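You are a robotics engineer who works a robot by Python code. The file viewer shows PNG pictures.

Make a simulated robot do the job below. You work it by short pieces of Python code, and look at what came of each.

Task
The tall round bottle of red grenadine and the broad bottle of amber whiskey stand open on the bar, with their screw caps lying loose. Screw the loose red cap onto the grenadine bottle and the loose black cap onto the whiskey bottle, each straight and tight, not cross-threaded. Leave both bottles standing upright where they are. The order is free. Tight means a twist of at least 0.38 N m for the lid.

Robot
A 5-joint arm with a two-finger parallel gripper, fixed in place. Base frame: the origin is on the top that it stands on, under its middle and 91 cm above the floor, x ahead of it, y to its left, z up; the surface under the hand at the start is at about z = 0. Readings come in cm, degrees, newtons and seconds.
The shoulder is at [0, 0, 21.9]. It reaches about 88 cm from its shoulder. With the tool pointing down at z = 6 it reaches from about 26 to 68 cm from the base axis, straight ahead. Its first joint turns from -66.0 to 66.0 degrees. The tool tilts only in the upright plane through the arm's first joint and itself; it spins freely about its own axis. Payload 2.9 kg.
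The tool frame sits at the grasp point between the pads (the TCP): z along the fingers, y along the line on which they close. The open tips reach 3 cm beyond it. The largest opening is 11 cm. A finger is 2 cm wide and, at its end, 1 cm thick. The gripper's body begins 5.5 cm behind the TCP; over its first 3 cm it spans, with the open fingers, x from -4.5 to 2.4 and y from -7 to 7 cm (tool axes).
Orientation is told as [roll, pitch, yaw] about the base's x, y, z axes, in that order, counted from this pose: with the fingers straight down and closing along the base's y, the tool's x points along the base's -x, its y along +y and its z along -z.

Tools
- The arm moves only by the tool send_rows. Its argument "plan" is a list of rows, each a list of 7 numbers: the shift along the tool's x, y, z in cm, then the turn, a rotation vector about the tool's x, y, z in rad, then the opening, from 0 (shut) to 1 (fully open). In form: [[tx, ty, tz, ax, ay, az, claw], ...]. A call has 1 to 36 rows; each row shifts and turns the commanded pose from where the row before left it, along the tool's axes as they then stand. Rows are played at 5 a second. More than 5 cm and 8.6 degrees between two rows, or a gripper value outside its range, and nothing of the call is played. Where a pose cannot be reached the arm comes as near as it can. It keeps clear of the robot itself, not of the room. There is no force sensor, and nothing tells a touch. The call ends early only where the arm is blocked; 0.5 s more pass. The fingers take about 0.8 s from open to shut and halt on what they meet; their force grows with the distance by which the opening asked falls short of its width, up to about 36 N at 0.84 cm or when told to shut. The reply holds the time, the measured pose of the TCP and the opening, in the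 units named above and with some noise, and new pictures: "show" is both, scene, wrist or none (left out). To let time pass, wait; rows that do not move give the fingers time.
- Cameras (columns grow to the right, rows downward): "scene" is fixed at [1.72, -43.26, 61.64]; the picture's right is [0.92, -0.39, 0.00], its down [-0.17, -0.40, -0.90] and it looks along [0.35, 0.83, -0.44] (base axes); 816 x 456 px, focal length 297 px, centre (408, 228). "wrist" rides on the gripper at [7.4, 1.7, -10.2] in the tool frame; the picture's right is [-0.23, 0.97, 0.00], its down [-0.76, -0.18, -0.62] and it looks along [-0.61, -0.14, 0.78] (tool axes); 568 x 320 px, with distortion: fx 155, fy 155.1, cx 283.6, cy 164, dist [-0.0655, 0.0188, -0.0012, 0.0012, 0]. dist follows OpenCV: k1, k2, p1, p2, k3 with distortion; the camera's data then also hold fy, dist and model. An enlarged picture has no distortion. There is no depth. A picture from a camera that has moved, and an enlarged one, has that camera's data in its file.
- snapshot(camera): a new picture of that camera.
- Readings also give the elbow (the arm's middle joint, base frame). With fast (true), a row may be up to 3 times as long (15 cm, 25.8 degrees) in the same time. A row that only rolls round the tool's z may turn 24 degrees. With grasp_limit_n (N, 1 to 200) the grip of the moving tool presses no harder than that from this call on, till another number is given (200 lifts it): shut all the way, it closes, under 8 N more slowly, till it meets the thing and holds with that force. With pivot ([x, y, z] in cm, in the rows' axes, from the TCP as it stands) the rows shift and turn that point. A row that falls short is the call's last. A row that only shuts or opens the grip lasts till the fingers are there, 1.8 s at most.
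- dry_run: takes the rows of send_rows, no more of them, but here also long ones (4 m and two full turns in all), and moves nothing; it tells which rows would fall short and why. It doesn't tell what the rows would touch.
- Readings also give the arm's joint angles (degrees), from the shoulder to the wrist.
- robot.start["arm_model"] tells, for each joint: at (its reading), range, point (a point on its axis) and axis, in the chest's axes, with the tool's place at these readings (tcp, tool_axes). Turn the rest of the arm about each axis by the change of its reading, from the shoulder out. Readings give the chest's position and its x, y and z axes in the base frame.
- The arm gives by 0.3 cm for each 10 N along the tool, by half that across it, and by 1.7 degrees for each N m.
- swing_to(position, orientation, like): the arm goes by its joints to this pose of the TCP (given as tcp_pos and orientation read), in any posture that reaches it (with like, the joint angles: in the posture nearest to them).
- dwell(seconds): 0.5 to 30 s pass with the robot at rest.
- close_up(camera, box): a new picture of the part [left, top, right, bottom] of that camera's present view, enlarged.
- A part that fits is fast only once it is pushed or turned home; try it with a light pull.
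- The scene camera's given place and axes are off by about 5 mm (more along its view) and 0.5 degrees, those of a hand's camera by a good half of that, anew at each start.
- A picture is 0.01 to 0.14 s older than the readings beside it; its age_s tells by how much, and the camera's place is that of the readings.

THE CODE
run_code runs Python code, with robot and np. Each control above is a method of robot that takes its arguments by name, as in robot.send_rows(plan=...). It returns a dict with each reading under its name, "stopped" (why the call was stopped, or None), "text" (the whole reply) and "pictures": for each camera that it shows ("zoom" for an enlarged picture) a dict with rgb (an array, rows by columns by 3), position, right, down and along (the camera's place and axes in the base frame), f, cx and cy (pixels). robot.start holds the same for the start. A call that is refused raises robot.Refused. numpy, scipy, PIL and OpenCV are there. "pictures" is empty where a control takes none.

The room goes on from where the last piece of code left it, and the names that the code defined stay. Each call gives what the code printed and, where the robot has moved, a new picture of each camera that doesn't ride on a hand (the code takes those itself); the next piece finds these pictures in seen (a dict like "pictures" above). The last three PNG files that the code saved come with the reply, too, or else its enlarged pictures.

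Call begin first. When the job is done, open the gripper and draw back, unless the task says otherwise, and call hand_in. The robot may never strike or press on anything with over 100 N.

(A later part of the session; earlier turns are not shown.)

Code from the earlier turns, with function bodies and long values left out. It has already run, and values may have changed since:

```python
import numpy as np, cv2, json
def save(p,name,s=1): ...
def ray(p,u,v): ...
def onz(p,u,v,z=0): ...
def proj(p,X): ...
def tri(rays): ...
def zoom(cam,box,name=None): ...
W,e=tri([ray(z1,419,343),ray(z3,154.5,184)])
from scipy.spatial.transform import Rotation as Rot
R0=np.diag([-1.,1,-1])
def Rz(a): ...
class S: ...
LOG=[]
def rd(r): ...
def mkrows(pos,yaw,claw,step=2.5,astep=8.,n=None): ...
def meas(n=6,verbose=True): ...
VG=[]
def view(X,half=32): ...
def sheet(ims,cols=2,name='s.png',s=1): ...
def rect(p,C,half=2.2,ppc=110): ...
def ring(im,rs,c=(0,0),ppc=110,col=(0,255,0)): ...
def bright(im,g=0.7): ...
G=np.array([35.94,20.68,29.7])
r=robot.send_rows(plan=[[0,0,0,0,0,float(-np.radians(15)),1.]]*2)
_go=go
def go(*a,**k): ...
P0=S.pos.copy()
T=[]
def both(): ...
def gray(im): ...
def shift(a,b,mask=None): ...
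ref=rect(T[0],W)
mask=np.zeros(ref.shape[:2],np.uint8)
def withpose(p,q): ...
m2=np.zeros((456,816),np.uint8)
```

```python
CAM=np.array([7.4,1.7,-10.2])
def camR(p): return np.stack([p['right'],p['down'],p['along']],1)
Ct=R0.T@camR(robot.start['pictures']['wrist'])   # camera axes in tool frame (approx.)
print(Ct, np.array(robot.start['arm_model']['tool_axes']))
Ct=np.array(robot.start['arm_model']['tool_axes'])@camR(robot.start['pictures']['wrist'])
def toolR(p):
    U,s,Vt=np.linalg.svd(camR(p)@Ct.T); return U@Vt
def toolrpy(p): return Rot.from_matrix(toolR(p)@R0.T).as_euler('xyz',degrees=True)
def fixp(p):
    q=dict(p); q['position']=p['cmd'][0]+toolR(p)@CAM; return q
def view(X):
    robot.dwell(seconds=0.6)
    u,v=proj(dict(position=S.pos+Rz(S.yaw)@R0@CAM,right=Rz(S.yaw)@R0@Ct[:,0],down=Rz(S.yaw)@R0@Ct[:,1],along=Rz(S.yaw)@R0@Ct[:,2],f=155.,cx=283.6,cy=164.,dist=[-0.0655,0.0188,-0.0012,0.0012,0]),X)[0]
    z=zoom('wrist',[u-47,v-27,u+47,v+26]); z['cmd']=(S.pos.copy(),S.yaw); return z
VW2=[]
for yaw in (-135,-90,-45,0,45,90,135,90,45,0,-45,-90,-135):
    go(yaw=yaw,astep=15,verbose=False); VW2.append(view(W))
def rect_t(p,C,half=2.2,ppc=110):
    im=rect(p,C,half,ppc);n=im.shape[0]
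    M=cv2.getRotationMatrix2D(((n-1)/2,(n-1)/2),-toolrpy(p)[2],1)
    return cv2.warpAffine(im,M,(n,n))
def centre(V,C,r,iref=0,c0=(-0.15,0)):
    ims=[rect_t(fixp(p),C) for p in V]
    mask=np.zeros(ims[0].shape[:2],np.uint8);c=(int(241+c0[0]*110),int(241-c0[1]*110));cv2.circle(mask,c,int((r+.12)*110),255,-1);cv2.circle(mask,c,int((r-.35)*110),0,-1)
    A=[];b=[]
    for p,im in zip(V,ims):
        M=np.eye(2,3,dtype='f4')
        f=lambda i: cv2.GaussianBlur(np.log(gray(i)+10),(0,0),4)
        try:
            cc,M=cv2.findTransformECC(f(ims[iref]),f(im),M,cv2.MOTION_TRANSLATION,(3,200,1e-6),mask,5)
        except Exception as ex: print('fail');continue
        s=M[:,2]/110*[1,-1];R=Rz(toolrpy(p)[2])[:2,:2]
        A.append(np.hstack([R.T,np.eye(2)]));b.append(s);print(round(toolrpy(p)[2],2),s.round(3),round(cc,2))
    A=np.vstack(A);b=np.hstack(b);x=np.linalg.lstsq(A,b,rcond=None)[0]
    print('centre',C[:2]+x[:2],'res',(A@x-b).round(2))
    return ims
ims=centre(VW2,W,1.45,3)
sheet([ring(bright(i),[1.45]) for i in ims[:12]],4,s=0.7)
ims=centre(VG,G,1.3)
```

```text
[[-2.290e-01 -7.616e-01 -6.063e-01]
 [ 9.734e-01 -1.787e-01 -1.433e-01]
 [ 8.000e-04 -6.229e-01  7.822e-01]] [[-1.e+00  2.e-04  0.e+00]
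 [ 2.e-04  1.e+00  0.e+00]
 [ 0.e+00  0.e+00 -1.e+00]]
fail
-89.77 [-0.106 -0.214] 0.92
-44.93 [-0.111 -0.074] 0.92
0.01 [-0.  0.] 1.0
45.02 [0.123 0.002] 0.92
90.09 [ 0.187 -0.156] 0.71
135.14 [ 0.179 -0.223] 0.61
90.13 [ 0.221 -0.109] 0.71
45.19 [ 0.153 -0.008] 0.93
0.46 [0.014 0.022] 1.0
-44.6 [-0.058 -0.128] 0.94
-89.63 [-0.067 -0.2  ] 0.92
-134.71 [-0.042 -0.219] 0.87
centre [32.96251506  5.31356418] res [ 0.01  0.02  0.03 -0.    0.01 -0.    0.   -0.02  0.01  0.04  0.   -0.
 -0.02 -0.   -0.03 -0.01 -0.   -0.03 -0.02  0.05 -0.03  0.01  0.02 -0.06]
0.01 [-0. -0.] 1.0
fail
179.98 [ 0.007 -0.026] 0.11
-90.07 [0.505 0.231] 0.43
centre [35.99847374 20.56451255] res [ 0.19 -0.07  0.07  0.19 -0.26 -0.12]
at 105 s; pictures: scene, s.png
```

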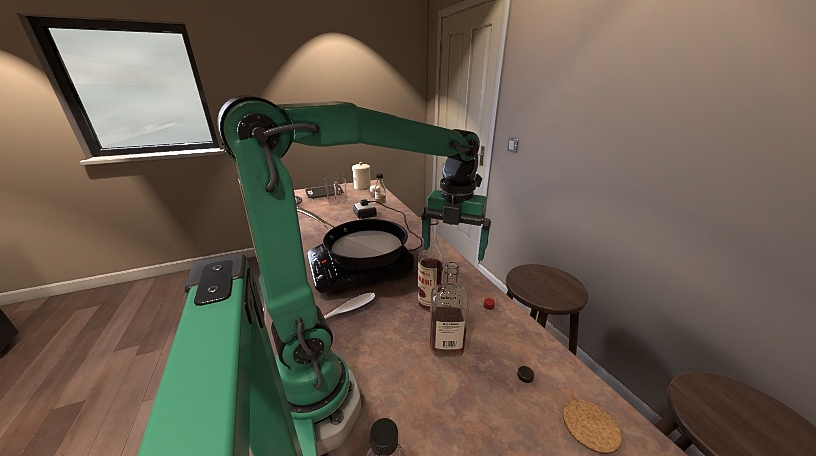

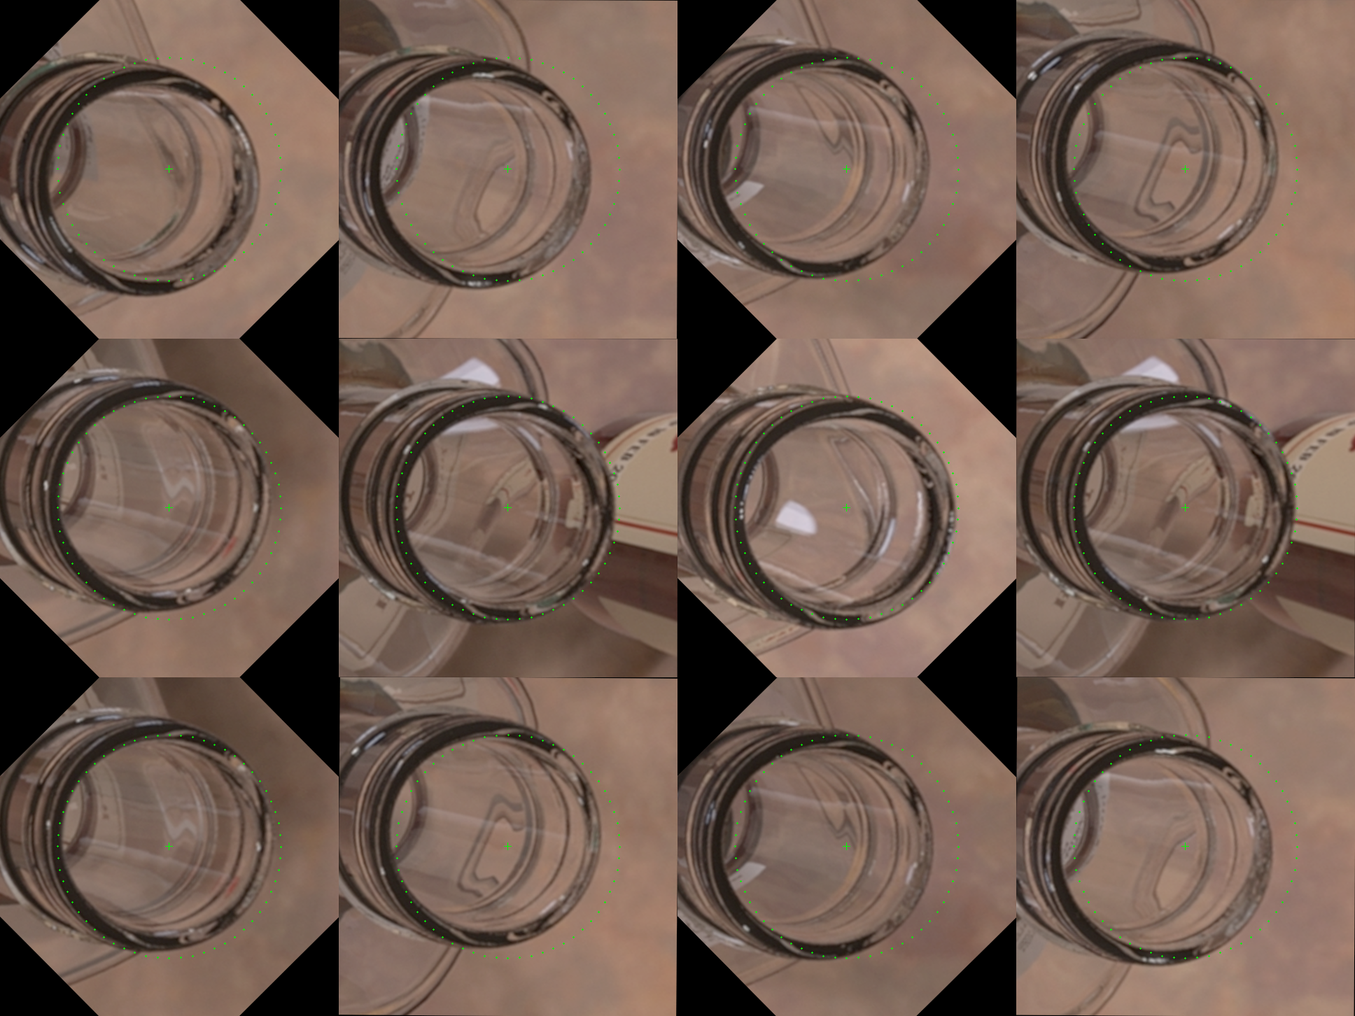

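```python
W=np.array([32.96,5.31,24.2])
go([33,5.2,33],0,astep=8)
go([45.2,-10.6,30],0)
go([45.2,-10.6,8],0)
BC=np.array([45.2,-10.6,1.3])
VB=[view(BC)]
w=robot.snapshot(camera='wrist')['pictures']['wrist']; save(w,'w.png',2)
go(yaw=-90,astep=15); VB.append(view(BC))
sheet([ring(bright(rect(fixp(p),BC,2.6,90)),[1.8],ppc=90) for p in VB]+[bright(p['rgb']) for p in VB])
```

```text
t=108.6 tcp=[32.92, 5.11, 33.08] ori=[0.0, -0.1, 0.3] gap=11.02 j=[-8.8, -6.0, 0.0, 105.5, 0.0, 80.4, 8.5] stop=None | cmd=[33.   5.2 33. ] yaw=0.0
t=110.8 tcp=[45.32, -10.62, 30.08] ori=[-0.1, 0.1, 0.2] gap=11.02 j=[13.2, 16.8, 0.0, 84.0, 0.0, 79.3, -13.4] stop=None | cmd=[ 45.2 -10.6  30. ] yaw=0.0
t=113.1 tcp=[45.27, -10.7, 8.08] ori=[-0.1, 0.0, 0.2] gap=11.02 j=[13.2, 30.8, 0.0, 102.9, 0.0, 46.2, -13.4] stop=None | cmd=[ 45.2 -10.6   8. ] yaw=0.0
t=115.5 tcp=[45.18, -10.73, 8.17] ori=[0.0, 0.1, -89.9] gap=11.02 j=[13.3, 30.8, 0.0, 102.9, 0.0, 46.3, 76.6] stop=None | cmd=[ 45.2 -10.6   8. ] yaw=-90.0
at 116 s; pictures: scene, w.png, s.png
```

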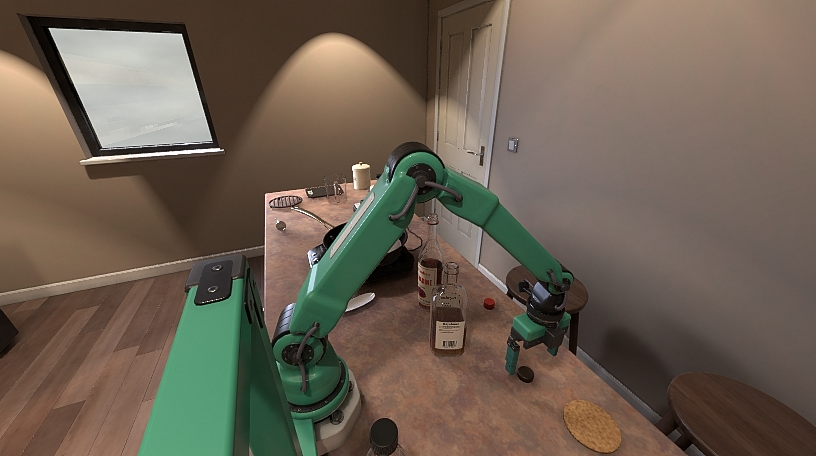

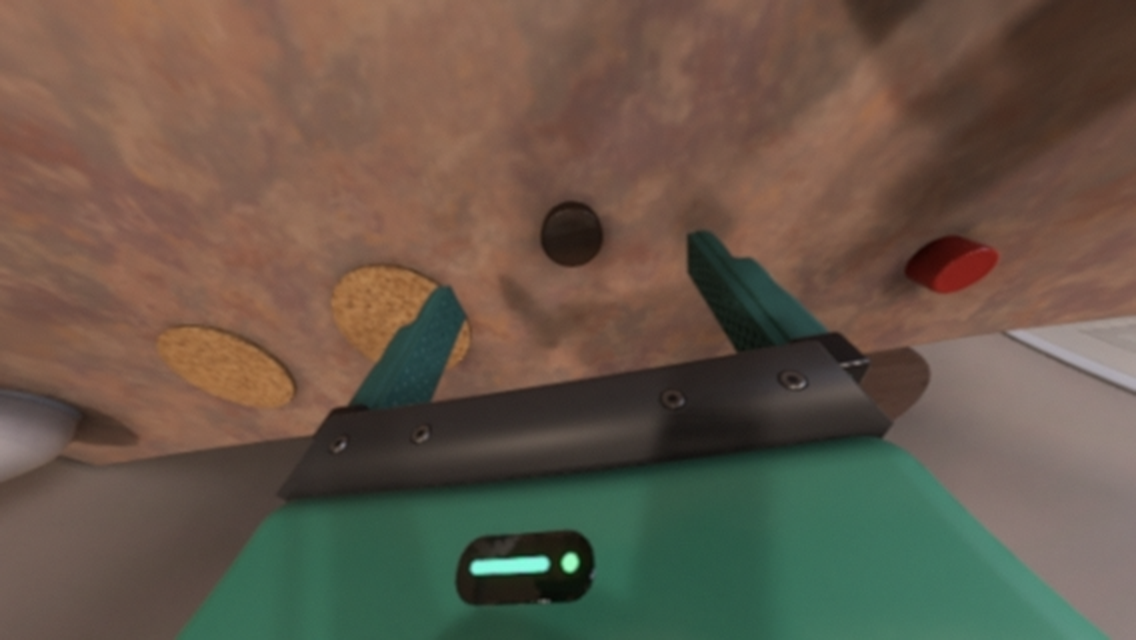

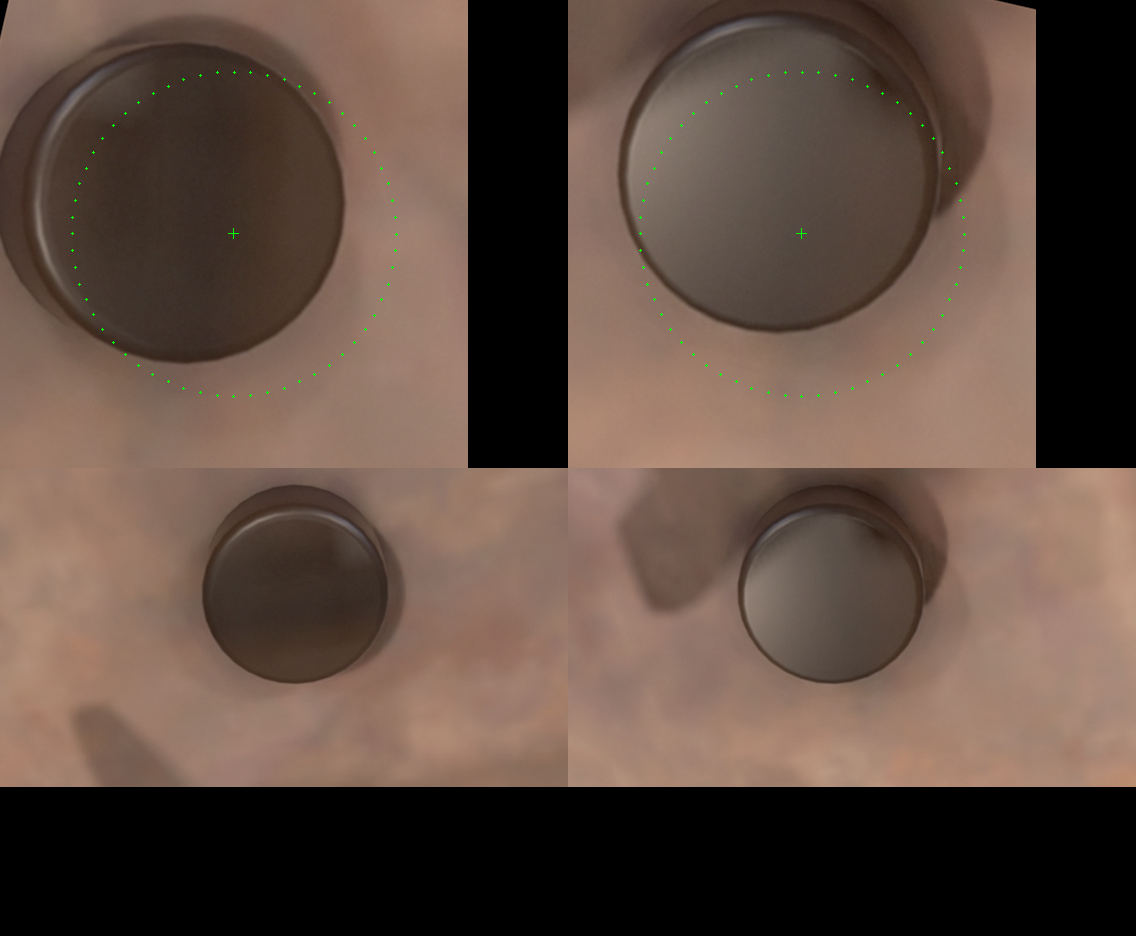

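```python
BC=np.array([44.98,-10.23,1.3])
go([44.98,-10.23,6],-90,claw=0.55,step=1,hold=2)
go([44.98,-10.23,3.6],-90,step=0.6)
def scz(X,half=68,name=None):
    u,v=proj(robot.start['pictures']['scene'],X)[0]
    return zoom('scene',[u-half,v-half*38/68,u+half,v+half*38/68],name)
a=scz(BC+[0,0,1],name='z.png')
b=view(BC); save(b,'w.png',1.5)
```

```text
t=117.1 tcp=[45.12, -10.26, 6.17] ori=[0.0, 0.0, -89.8] gap=6.07 j=[12.8, 32.6, 0.0, 104.0, 0.0, 43.4, 77.0] stop=None | cmd=[ 44.98 -10.23   6.  ] yaw=-90.0
t=118.3 tcp=[45.13, -10.26, 4.03] ori=[0.0, 0.0, -89.8] gap=6.07 j=[12.9, 35.3, 0.0, 104.3, 0.0, 40.4, 76.9] stop=None | cmd=[ 44.98 -10.23   3.6 ] yaw=-90.0
at 119 s; pictures: scene, z.png, w.png
```

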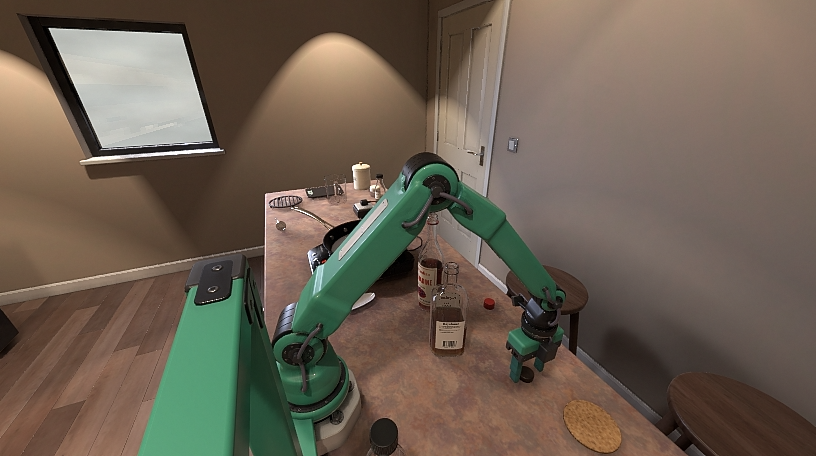

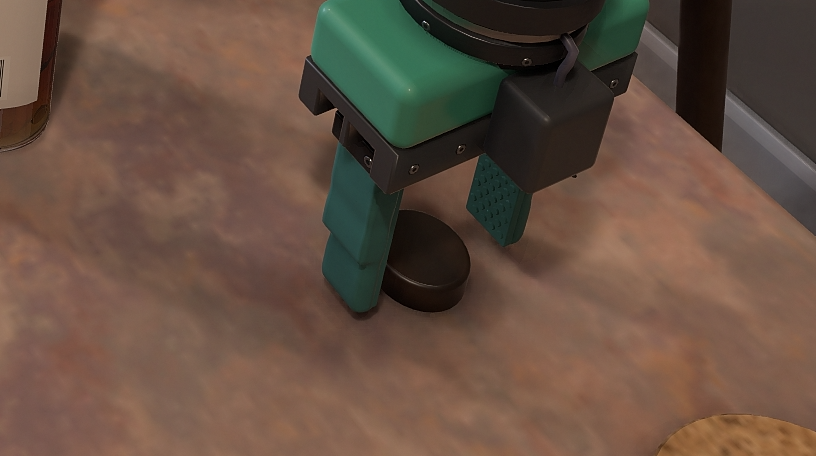

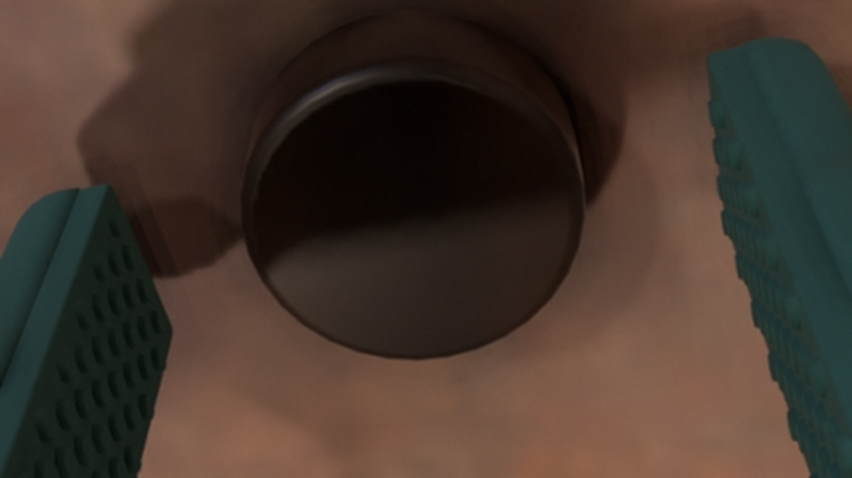

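```python
meas(2)
mk=np.zeros((456,816),np.uint8);mk[10:170,320:500]=255
def trackM(a,b,mask,init=(0,0)):
    M=np.array([[1,0,init[0]],[0,1,init[1]]],'f4')
    cc,M=cv2.findTransformECC(gray(a['rgb']),gray(b['rgb']),M,cv2.MOTION_TRANSLATION,(3,200,1e-6),mask,5)
    return M[:,2]
a=scz(BC+[0,0,1])
for z_ in (3.45,3.3,3.15,3.0):
    r=go([44.98,-10.23,z_],hold=2,verbose=False)
    c=scz(BC+[0,0,1]); p=view(BC)
    print(z_,r['tcp_pos'],r['joint angles'],toolrpy(p).round(3),trackM(a,c,mk).round(2))
save(c,'z.png');save(p,'w.png',1.5)
```

```text
pos [ 45.12 -10.24   4.02] sd [0. 0. 0.] ori [  0.    0.  -89.8] [0. 0. 0.] J [ 12.9  35.3   0.  104.3   0.   40.4  76.9] gap 6.07 | cmd [ 44.98 -10.23   3.6 ] -90.0
3.45 [44.96, -10.39, 3.66] [12.9, 35.5, 0.0, 104.3, 0.0, 40.1, 76.9] [ 2.600e-02  4.200e-02 -8.965e+01] [-1.11  4.39]
3.3 [45.18, -10.33, 3.41] [12.9, 35.8, 0.0, 104.4, 0.0, 39.9, 76.9] [-1.4000e-02  1.3000e-02 -8.9776e+01] [-1.94  8.43]
3.15 [45.06, -10.29, 3.3] [12.9, 35.9, 0.0, 104.4, 0.0, 39.7, 76.9] [ 3.100e-02 -6.700e-02 -8.975e+01] [-2.37 10.8 ]
3.0 [45.3, -10.35, 3.17] [12.9, 36.2, 0.0, 104.2, 0.0, 39.6, 76.9] [ 1.0500e-01 -6.3000e-02 -8.9738e+01] [-0.71 14.24]
at 125 s; pictures: scene, z.png, w.png
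```

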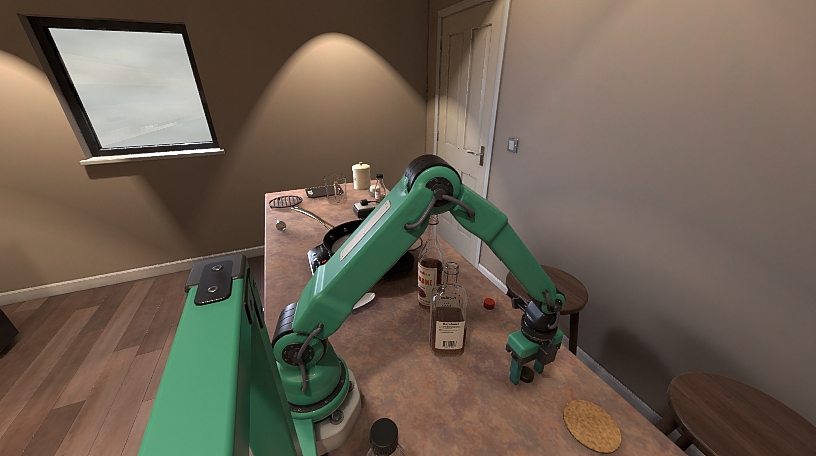

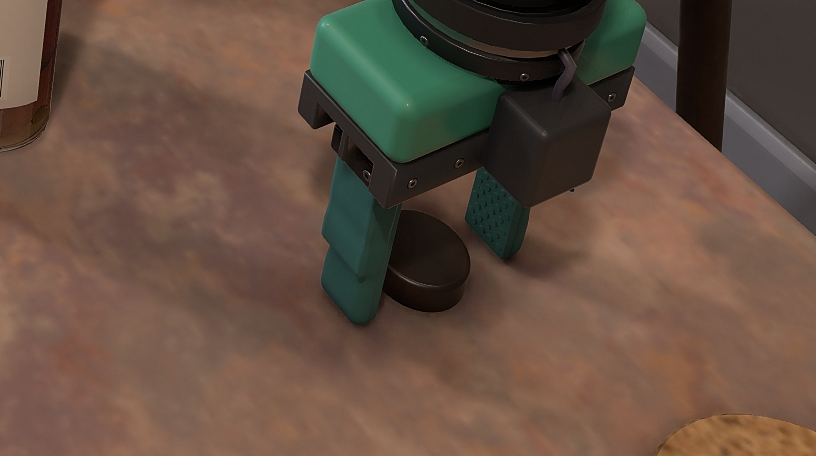

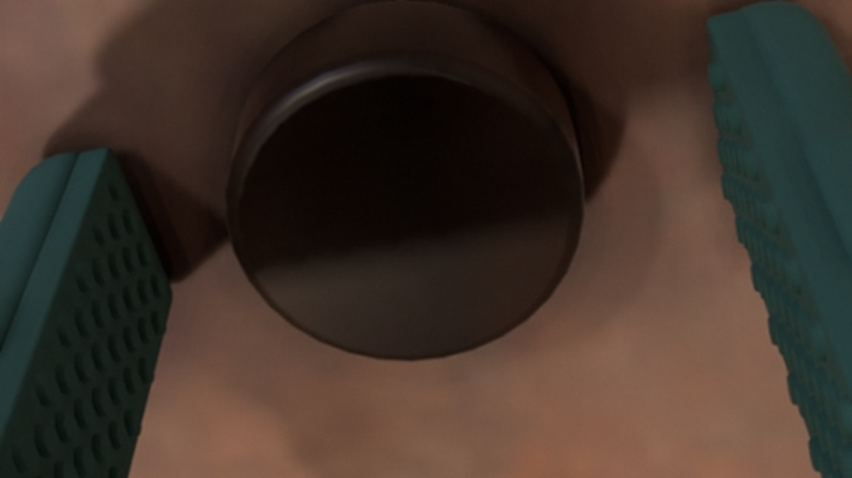

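```python
go([44.98,-10.23,3.15],hold=1)
r=go(claw=0.0,hold=3,grasp_limit_n=8)
p1=view(BC)
go(claw=0.5,hold=2)
go([44.98,-10.23,3.5])
go(yaw=0,astep=15)
go([44.98,-10.23,3.1],hold=1)
p2=view(BC)
r=go(claw=0.0,hold=3,grasp_limit_n=8)
p3=view(BC); c=scz(BC+[0,0,1],name='z.png')
sheet([bright(p['rgb']) for p in (p1,p2,p3)])
```

```text
t=125.8 tcp=[45.09, -10.27, 3.33] ori=[0.0, 0.0, -89.8] gap=6.07 j=[12.9, 36.0, 0.0, 104.2, 0.0, 39.8, 76.9] stop=None | cmd=[ 44.98 -10.23   3.15] yaw=-90.0
t=128.5 tcp=[45.09, -10.27, 3.32] ori=[0.0, 0.0, -89.8] gap=3.51 j=[12.9, 36.0, 0.0, 104.2, 0.0, 39.8, 76.9] stop=None | cmd=[ 44.98 -10.23   3.15] yaw=-90.0
t=130.1 tcp=[45.09, -10.27, 3.32] ori=[0.0, 0.0, -89.8] gap=5.5 j=[12.9, 36.0, 0.0, 104.2, 0.0, 39.8, 76.9] stop=None | cmd=[ 44.98 -10.23   3.15] yaw=-90.0
t=130.7 tcp=[45.17, -10.35, 3.73] ori=[0.0, 0.0, -89.8] gap=5.5 j=[12.9, 35.6, 0.0, 104.2, 0.0, 40.2, 76.9] stop=None | cmd=[ 44.98 -10.23   3.5 ] yaw=-90.0
t=132.5 tcp=[45.09, -10.22, 3.5] ori=[0.0, -0.1, 0.1] gap=5.5 j=[12.9, 35.7, 0.0, 104.3, 0.0, 40.0, -13.1] stop=None | cmd=[ 44.98 -10.23   3.5 ] yaw=0.0
t=133.0 tcp=[45.09, -10.32, 3.28] ori=[0.0, -0.1, 0.0] gap=5.5 j=[12.9, 36.0, 0.0, 104.3, 0.0, 39.6, -13.0] stop=None | cmd=[ 44.98 -10.23   3.1 ] yaw=0.0
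t=136.0 tcp=[45.08, -10.32, 3.27] ori=[0.0, -0.1, 0.0] gap=3.51 j=[12.9, 36.0, 0.0, 104.3, 0.0, 39.6, -13.0] stop=None | cmd=[ 44.98 -10.23   3.1 ] yaw=0.0
at 137 s; pictures: scene, z.png, s.png
```

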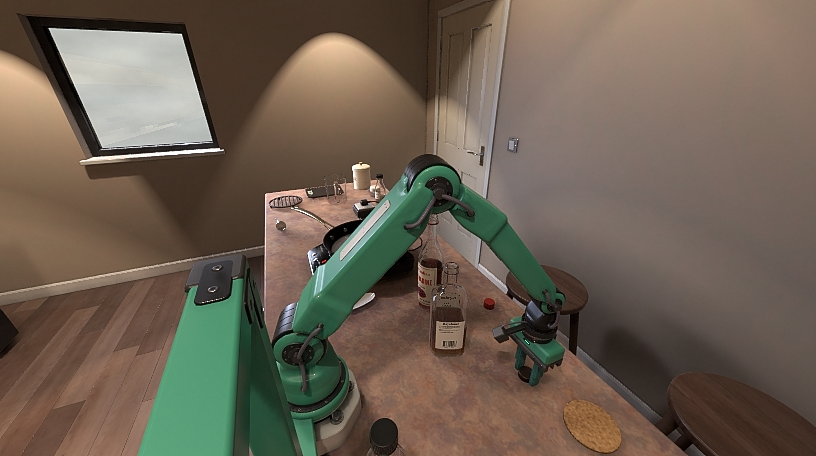

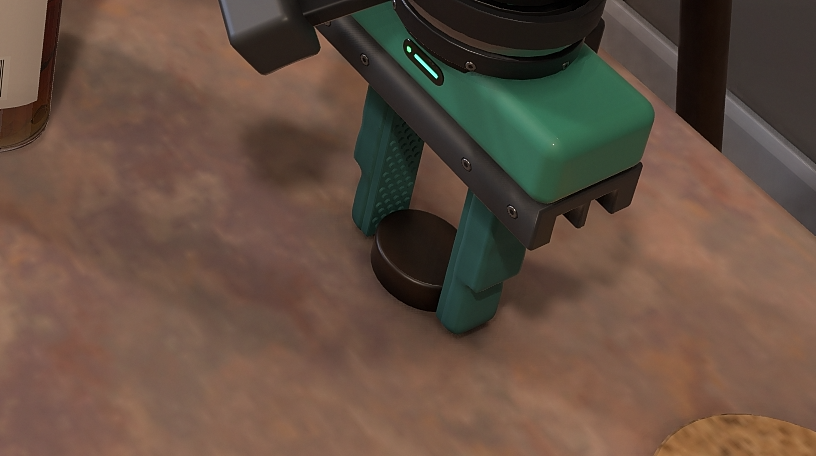

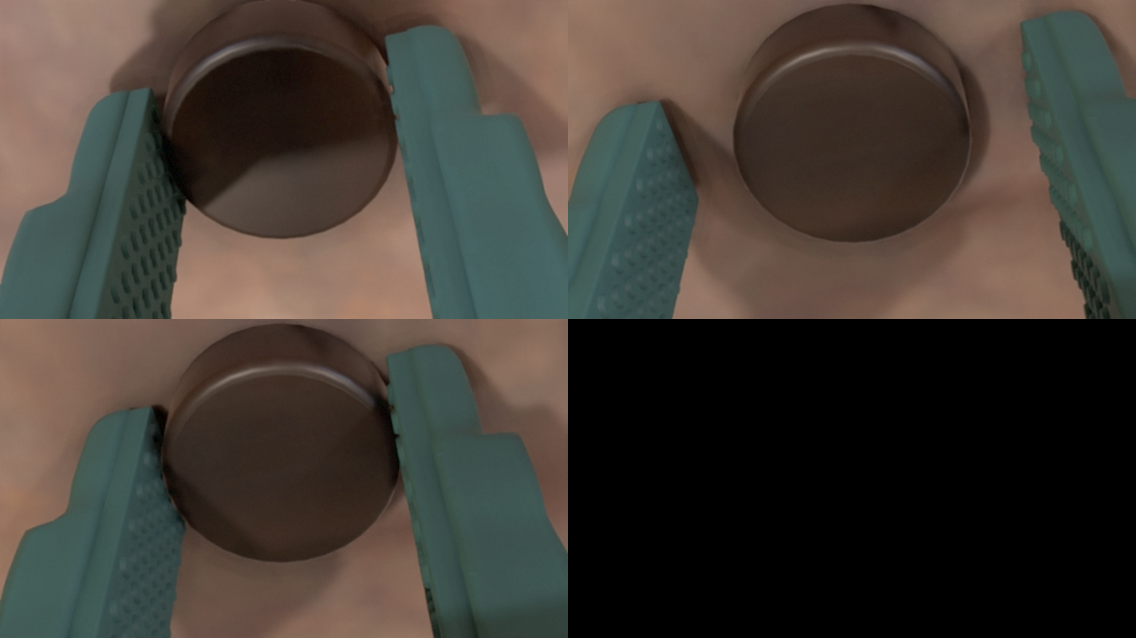

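```python
go(claw=0.0,hold=3,grasp_limit_n=200)
HP=np.array([0,0,-2.5])
def vhand(dz=-3.0): return view(S.pos+[0,0,dz])
h0=vhand()
go([44.98,-10.23,6],step=1)
h1=vhand()
go([44.98,-10.23,33])
go([32.96,5.31,33])
go([32.96,5.31,29.5],step=1)
h2=vhand(); c=scz(W+[0,0,1.5],name='z.png')
sheet([bright(p['rgb']) for p in (h0,h1,h2)])
```

```text
t=137.5 tcp=[45.08, -10.32, 3.27] ori=[0.0, 0.0, 0.0] gap=3.46 j=[12.9, 36.0, 0.0, 104.3, 0.0, 39.6, -13.0] stop=None | cmd=[ 44.98 -10.23   3.1 ] yaw=0.0
t=139.3 tcp=[45.12, -10.25, 6.19] ori=[0.0, 0.0, 0.0] gap=3.58 j=[12.8, 32.6, 0.0, 104.0, 0.0, 43.4, -12.9] stop=None | cmd=[ 44.98 -10.23   6.  ] yaw=0.0
t=142.6 tcp=[45.08, -10.52, 33.09] ori=[0.0, -0.1, 0.0] gap=3.46 j=[13.2, 16.0, 0.0, 79.9, 0.0, 84.0, -13.3] stop=None | cmd=[ 44.98 -10.23  33.  ] yaw=0.0
t=144.7 tcp=[33.0, 4.97, 33.04] ori=[0.0, -0.2, 0.0] gap=3.46 j=[-8.7, -5.8, 0.0, 105.6, 0.0, 80.2, 8.7] stop=None | cmd=[32.96  5.31 33.  ] yaw=0.0
t=146.0 tcp=[33.09, 5.12, 29.42] ori=[0.0, -0.1, 0.1] gap=3.46 j=[-8.7, -5.0, 0.0, 110.8, 0.0, 74.2, 8.7] stop=None | cmd=[32.96  5.31 29.5 ] yaw=0.0
at 147 s; pictures: scene, z.png, s.png
```

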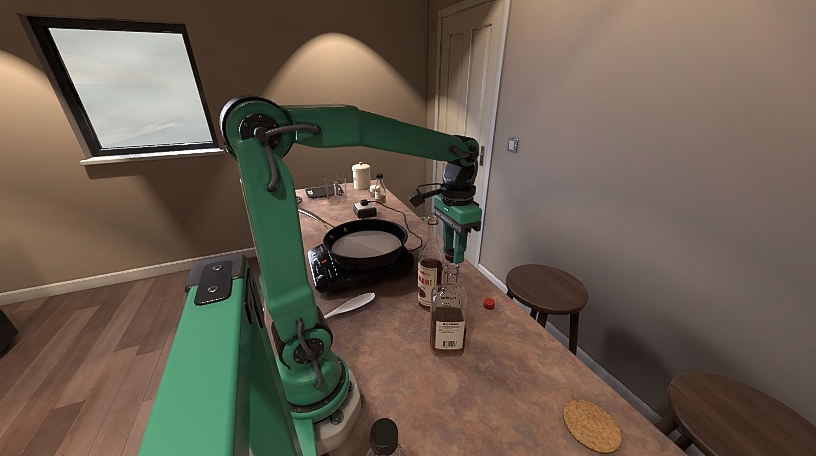

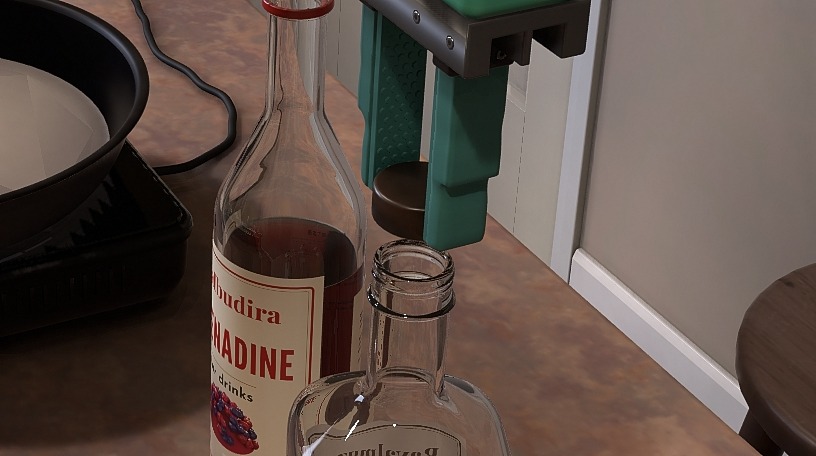

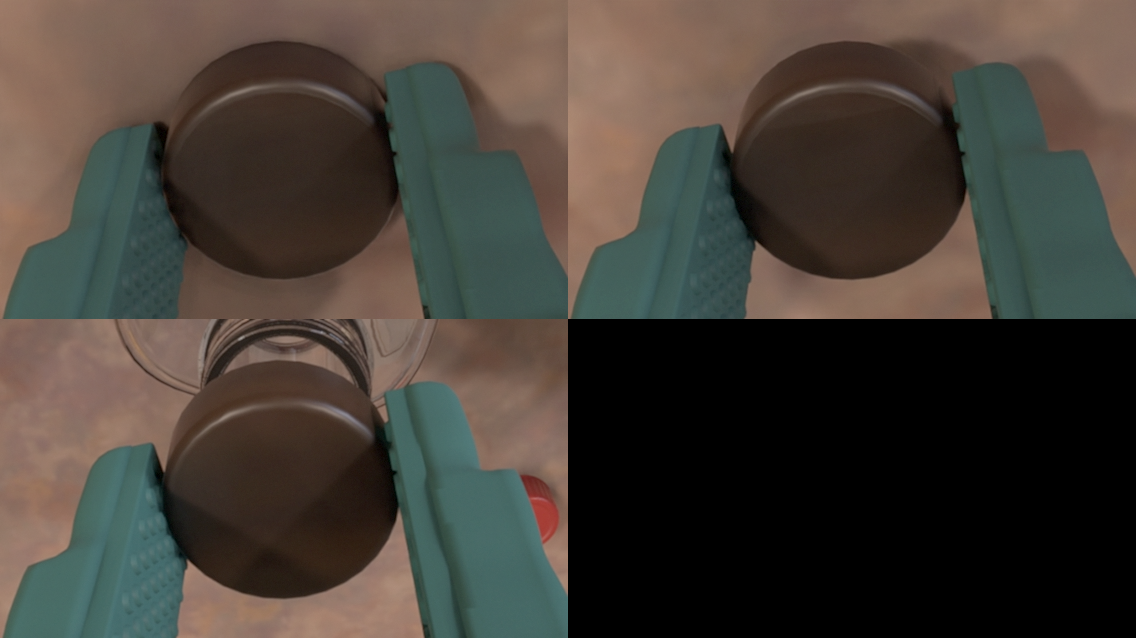

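```python
W=np.array([32.96,5.31,24.4])
def spinviews(C,yaws):
    V=[]
    for yaw in yaws:
        go(yaw=yaw,astep=15,verbose=False); p=view(C); p['sc']=scz(C+[0,0,1.5]); V.append(p)
    return V
V=spinviews(W,(-90,0,90,175))
def grid(im,step=55):
    im=im.copy();n=im.shape[0];c=n//2
    for k in range(-4,5):
        im[c+k*step if 0<=c+k*step<n else c,::4]=(0,255,0) if k==0 else (0,160,255)
        im[::4,c+k*step if 0<=c+k*step<n else c]=(0,255,0) if k==0 else (0,160,255)
    return im
def rect_c(p,C,half=2.2,ppc=110):
    # rectified so that the camera side is up
    im=rect(fixp(p),C,half,ppc);n=im.shape[0]
    M=cv2.getRotationMatrix2D(((n-1)/2,(n-1)/2),-toolrpy(p)[2]+12.94-90,1)
    return cv2.warpAffine(im,M,(n,n))
sheet([grid(bright(rect_c(p,W,2.6))) for p in V])
sheet([p['sc']['rgb'][100:400,280:560] for p in V],4,'z.png',1.3)
```

```text
at 156 s; pictures: scene, s.png, z.png
```

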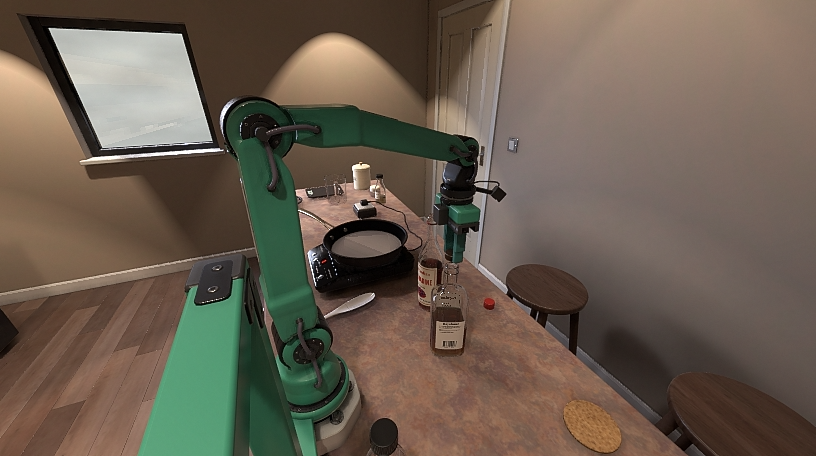

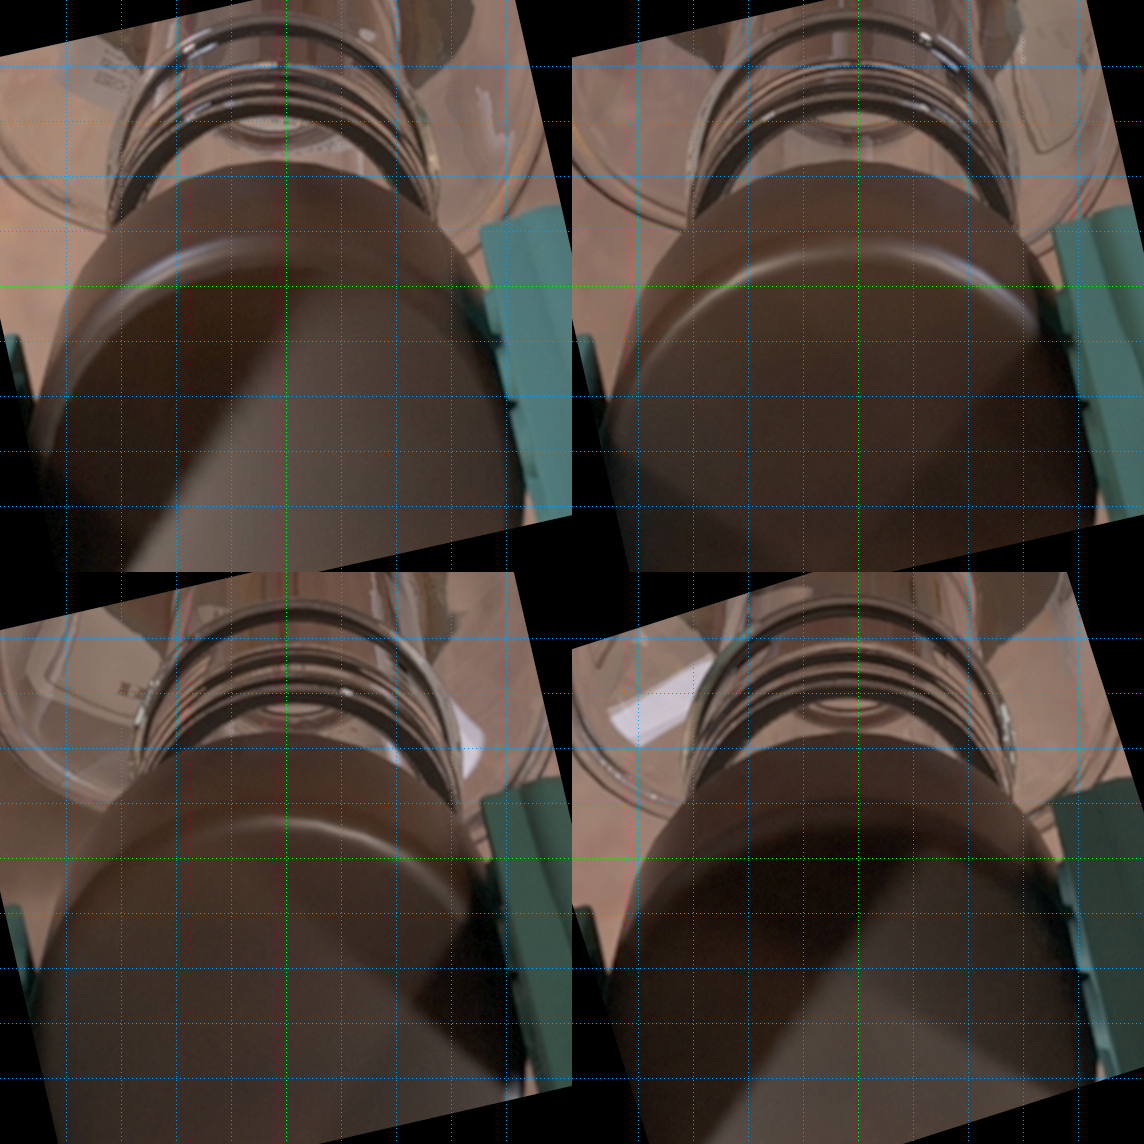

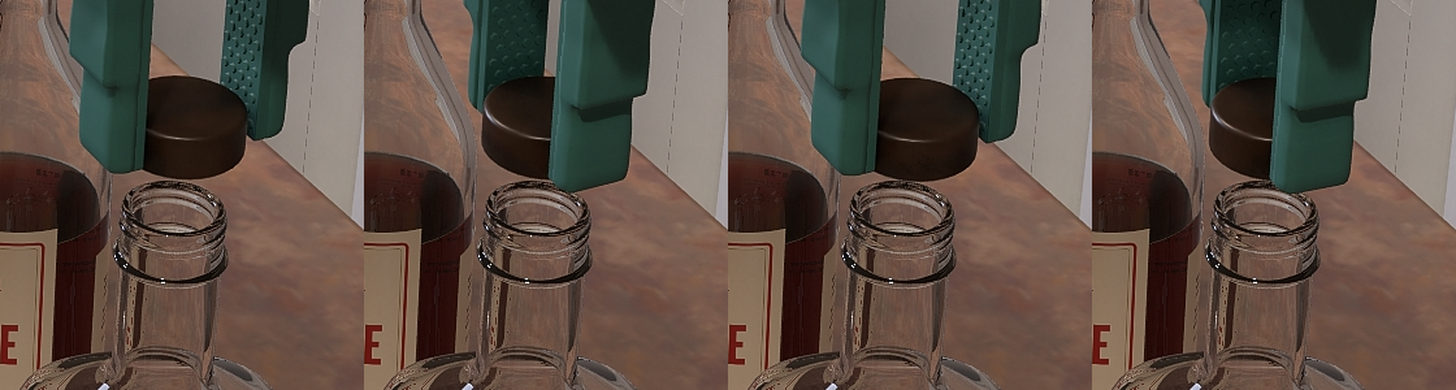

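```python
W=np.array([32.87,5.36,24.4])
SC=robot.start['pictures']['scene']
class Trk:
    def __init__(s,C,zref,label):
        s.C=C; s.label=np.array(label,float); s.z0=S.pos[2]
        s.H=np.array([C[0],C[1],S.pos[2]+18.5])
        s.h0=scz(s.H); s.b0=scz(s.label)
        s.mh=np.zeros((456,816),np.uint8); s.mh[150:290,330:480]=255
        s.mb=np.zeros((456,816),np.uint8); s.mb[160:290,350:470]=255
        e=(proj(s.h0,s.H-[0,0,0.5])-proj(s.h0,s.H+[0,0,0.5]))[0]; s.e=e
        s.last=np.zeros(2); s.lb=np.zeros(2); s.lz=S.pos[2]
    def __call__(s,r=None,tag=''):
        h=scz(s.H); b=scz(s.label); n=scz(s.C+[0,0,0.5]); p=vhand(-4)
        try: d=trackM(s.h0,h,s.mh,s.last); s.last=d
        except Exception: d=np.array([np.nan]*2)
        try: db=trackM(s.b0,b,s.mb,s.lb); s.lb=db
        except Exception: db=np.array([np.nan]*2)
        dz=d[1]/s.e[1]; zt=s.z0-dz; lat=(d[0]-dz*s.e[0])/30
        rpy=toolrpy(p)
        print(f"{tag} cmd z={S.pos[2]:.2f} yaw={S.yaw:.1f} | z={zt:.2f} lag={zt-S.pos[2]:+.2f} lat={lat:+.2f} | rp=({rpy[0]:+.2f},{rpy[1]:+.2f}) dyaw={(rpy[2]-S.yaw+180)%360-180:+.2f} | bottle px {db.round(1)}"+(f" | read {r['tcp_pos']} gap {r['finger_gap']}" if r else ''))
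        s.h,s.b,s.n,s.p=h,b,n,p; s.z=zt; s.dyaw=(rpy[2]-S.yaw+180)%360-180; s.db=db
        return s
go(yaw=90,astep=15)
go([W[0],W[1],28.2],step=0.5,hold=2)
tk=Trk(W,0,[32,2.5,6.5])
def box(p,m):
    im=p['rgb'].copy();ys,xs=np.nonzero(m);cv2.rectangle(im,(xs.min(),ys.min()),(xs.max(),ys.max()),(0,255,0),1);return im
tk()
for z_ in (27.9,27.6):
    r=go([W[0],W[1],z_],hold=1,verbose=False); tk(r)
sheet([box(tk.h0,tk.mh),box(tk.b0,tk.mb),tk.n,tk.p])
```

```text
t=157.5 tcp=[33.09, 5.15, 29.49] ori=[0.0, 0.0, 90.3] gap=3.46 j=[-8.8, -5.0, 0.0, 110.7, 0.0, 74.3, -81.5] stop=None | cmd=[32.96  5.31 29.5 ] yaw=90.0
t=158.5 tcp=[32.93, 5.2, 28.2] ori=[0.1, 0.0, 90.4] gap=3.46 j=[-8.9, -4.6, 0.0, 112.5, 0.0, 72.2, -81.5] stop=None | cmd=[32.87  5.36 28.2 ] yaw=90.0
 cmd z=28.20 yaw=90.0 | z=28.20 lag=-0.00 lat=-0.00 | rp=(-0.03,+0.01) dyaw=+0.40 | bottle px [-0.  0.]
 cmd z=27.90 yaw=90.0 | z=27.93 lag=+0.03 lat=+0.01 | rp=(+0.02,-0.02) dyaw=+0.45 | bottle px [-0.  0.] | read [33.02, 5.18, 28.11] gap 3.46
 cmd z=27.60 yaw=90.0 | z=27.63 lag=+0.03 lat=+0.01 | rp=(+0.04,-0.05) dyaw=+0.47 | bottle px [-0.  0.] | read [33.06, 5.2, 27.64] gap 3.46
at 161 s; pictures: scene, s.png
```

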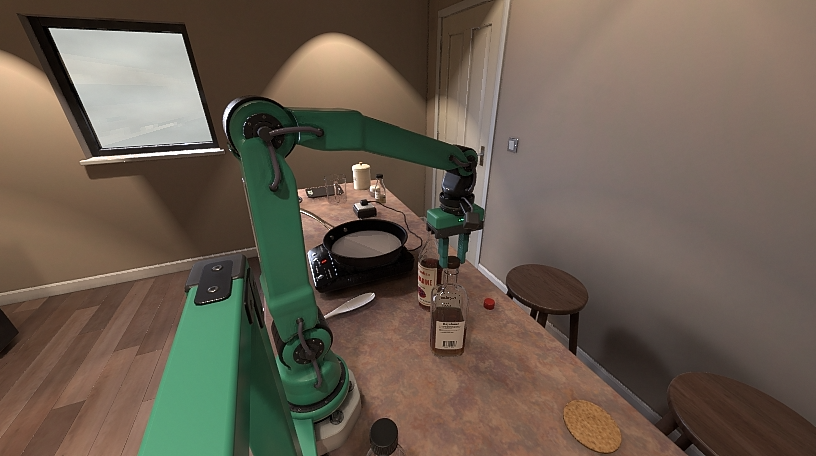

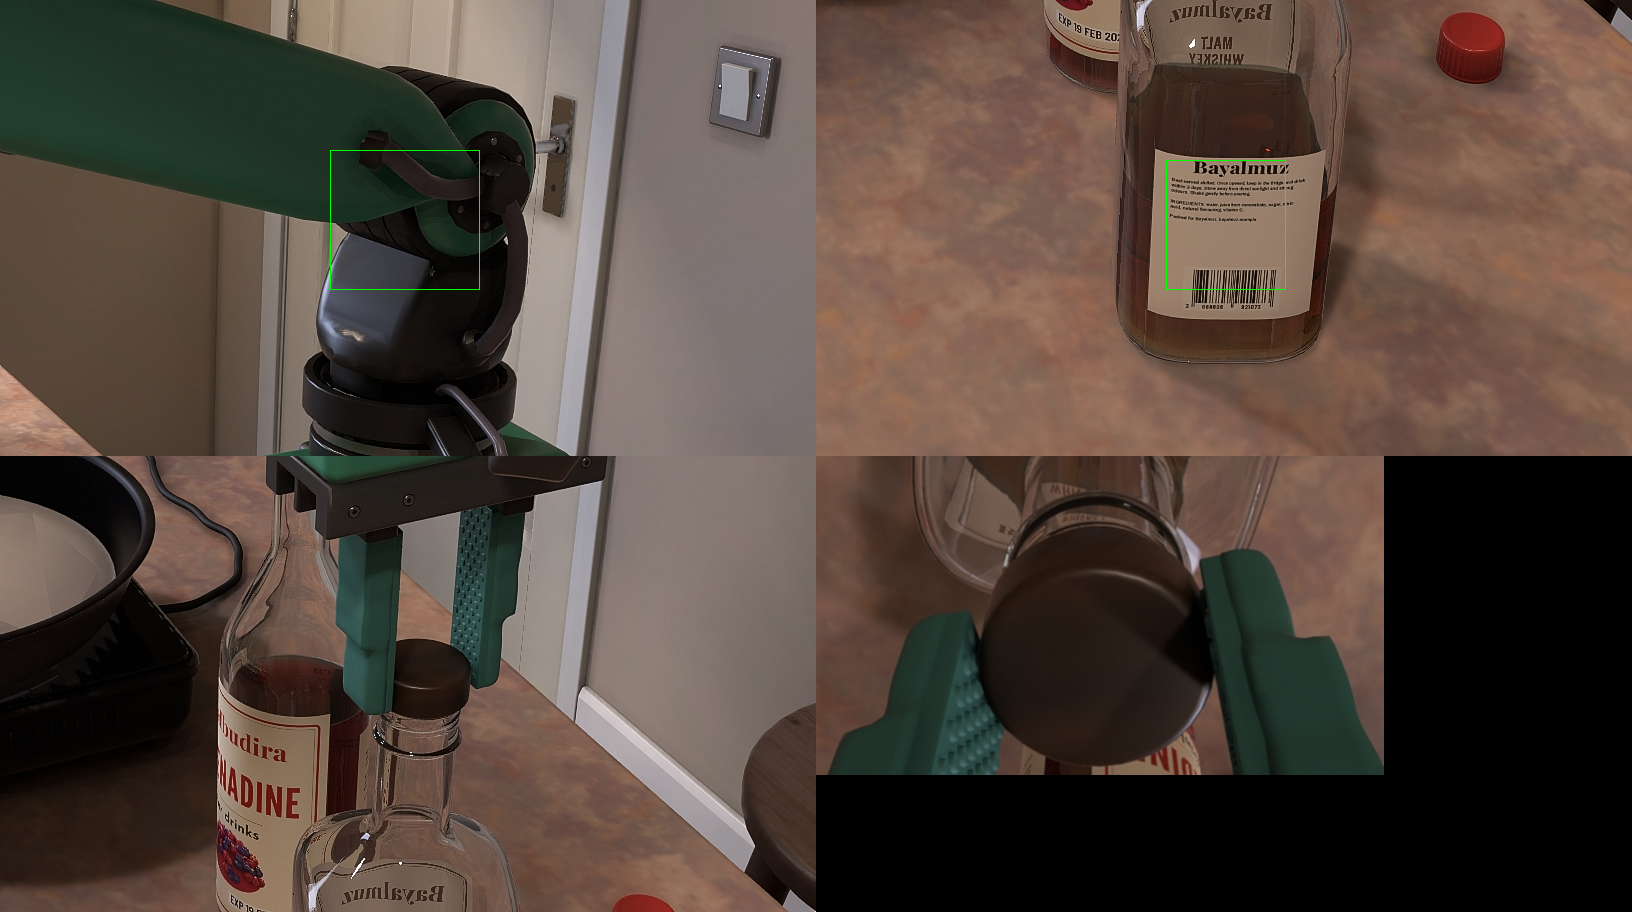

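```python
ims=[]
for z_ in np.arange(27.45,26.3,-0.15):
    r=go([W[0],W[1],z_],hold=1,verbose=False); tk(r); ims.append(tk.n['rgb'][130:380,300:520])
    if tk.z-z_>0.14: break
sheet(ims,4,s=1.5); save(tk.p,'w.png',1.5)
```

```text
cmd z=27.45 yaw=90.0 | z=27.43 lag=-0.02 lat=+0.01 | rp=(-0.04,-0.04) dyaw=+0.45 | bottle px [-0.  0.] | read [32.97, 5.24, 27.56] gap 3.46
 cmd z=27.30 yaw=90.0 | z=27.27 lag=-0.03 lat=+0.01 | rp=(-0.03,-0.13) dyaw=+0.43 | bottle px [-0.  0.] | read [33.0, 5.1, 27.29] gap 3.46
 cmd z=27.15 yaw=90.0 | z=27.20 lag=+0.05 lat=+0.01 | rp=(+0.05,+0.01) dyaw=+0.45 | bottle px [0. 0.] | read [33.07, 5.27, 27.2] gap 3.46
 cmd z=27.00 yaw=90.0 | z=27.00 lag=+0.00 lat=+0.00 | rp=(-0.00,+0.01) dyaw=+0.44 | bottle px [-0.  0.] | read [32.9, 5.21, 27.04] gap 3.46
 cmd z=26.85 yaw=90.0 | z=26.89 lag=+0.04 lat=-0.09 | rp=(-0.03,-0.06) dyaw=+0.52 | bottle px [-0.9 -0.8] | read [32.91, 5.25, 26.95] gap 3.46
 cmd z=26.70 yaw=90.0 | z=26.74 lag=+0.04 lat=-0.08 | rp=(+0.01,-0.03) dyaw=+0.47 | bottle px [-1.2 -0.9] | read [33.02, 5.17, 26.79] gap 3.46
 cmd z=26.55 yaw=90.0 | z=26.73 lag=+0.18 lat=-0.05 | rp=(+0.02,-0.02) dyaw=+0.48 | bottle px [-0.9 -0.7] | read [33.04, 5.15, 26.78] gap 3.46
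at 169 s; pictures: scene, s.png, w.png
```

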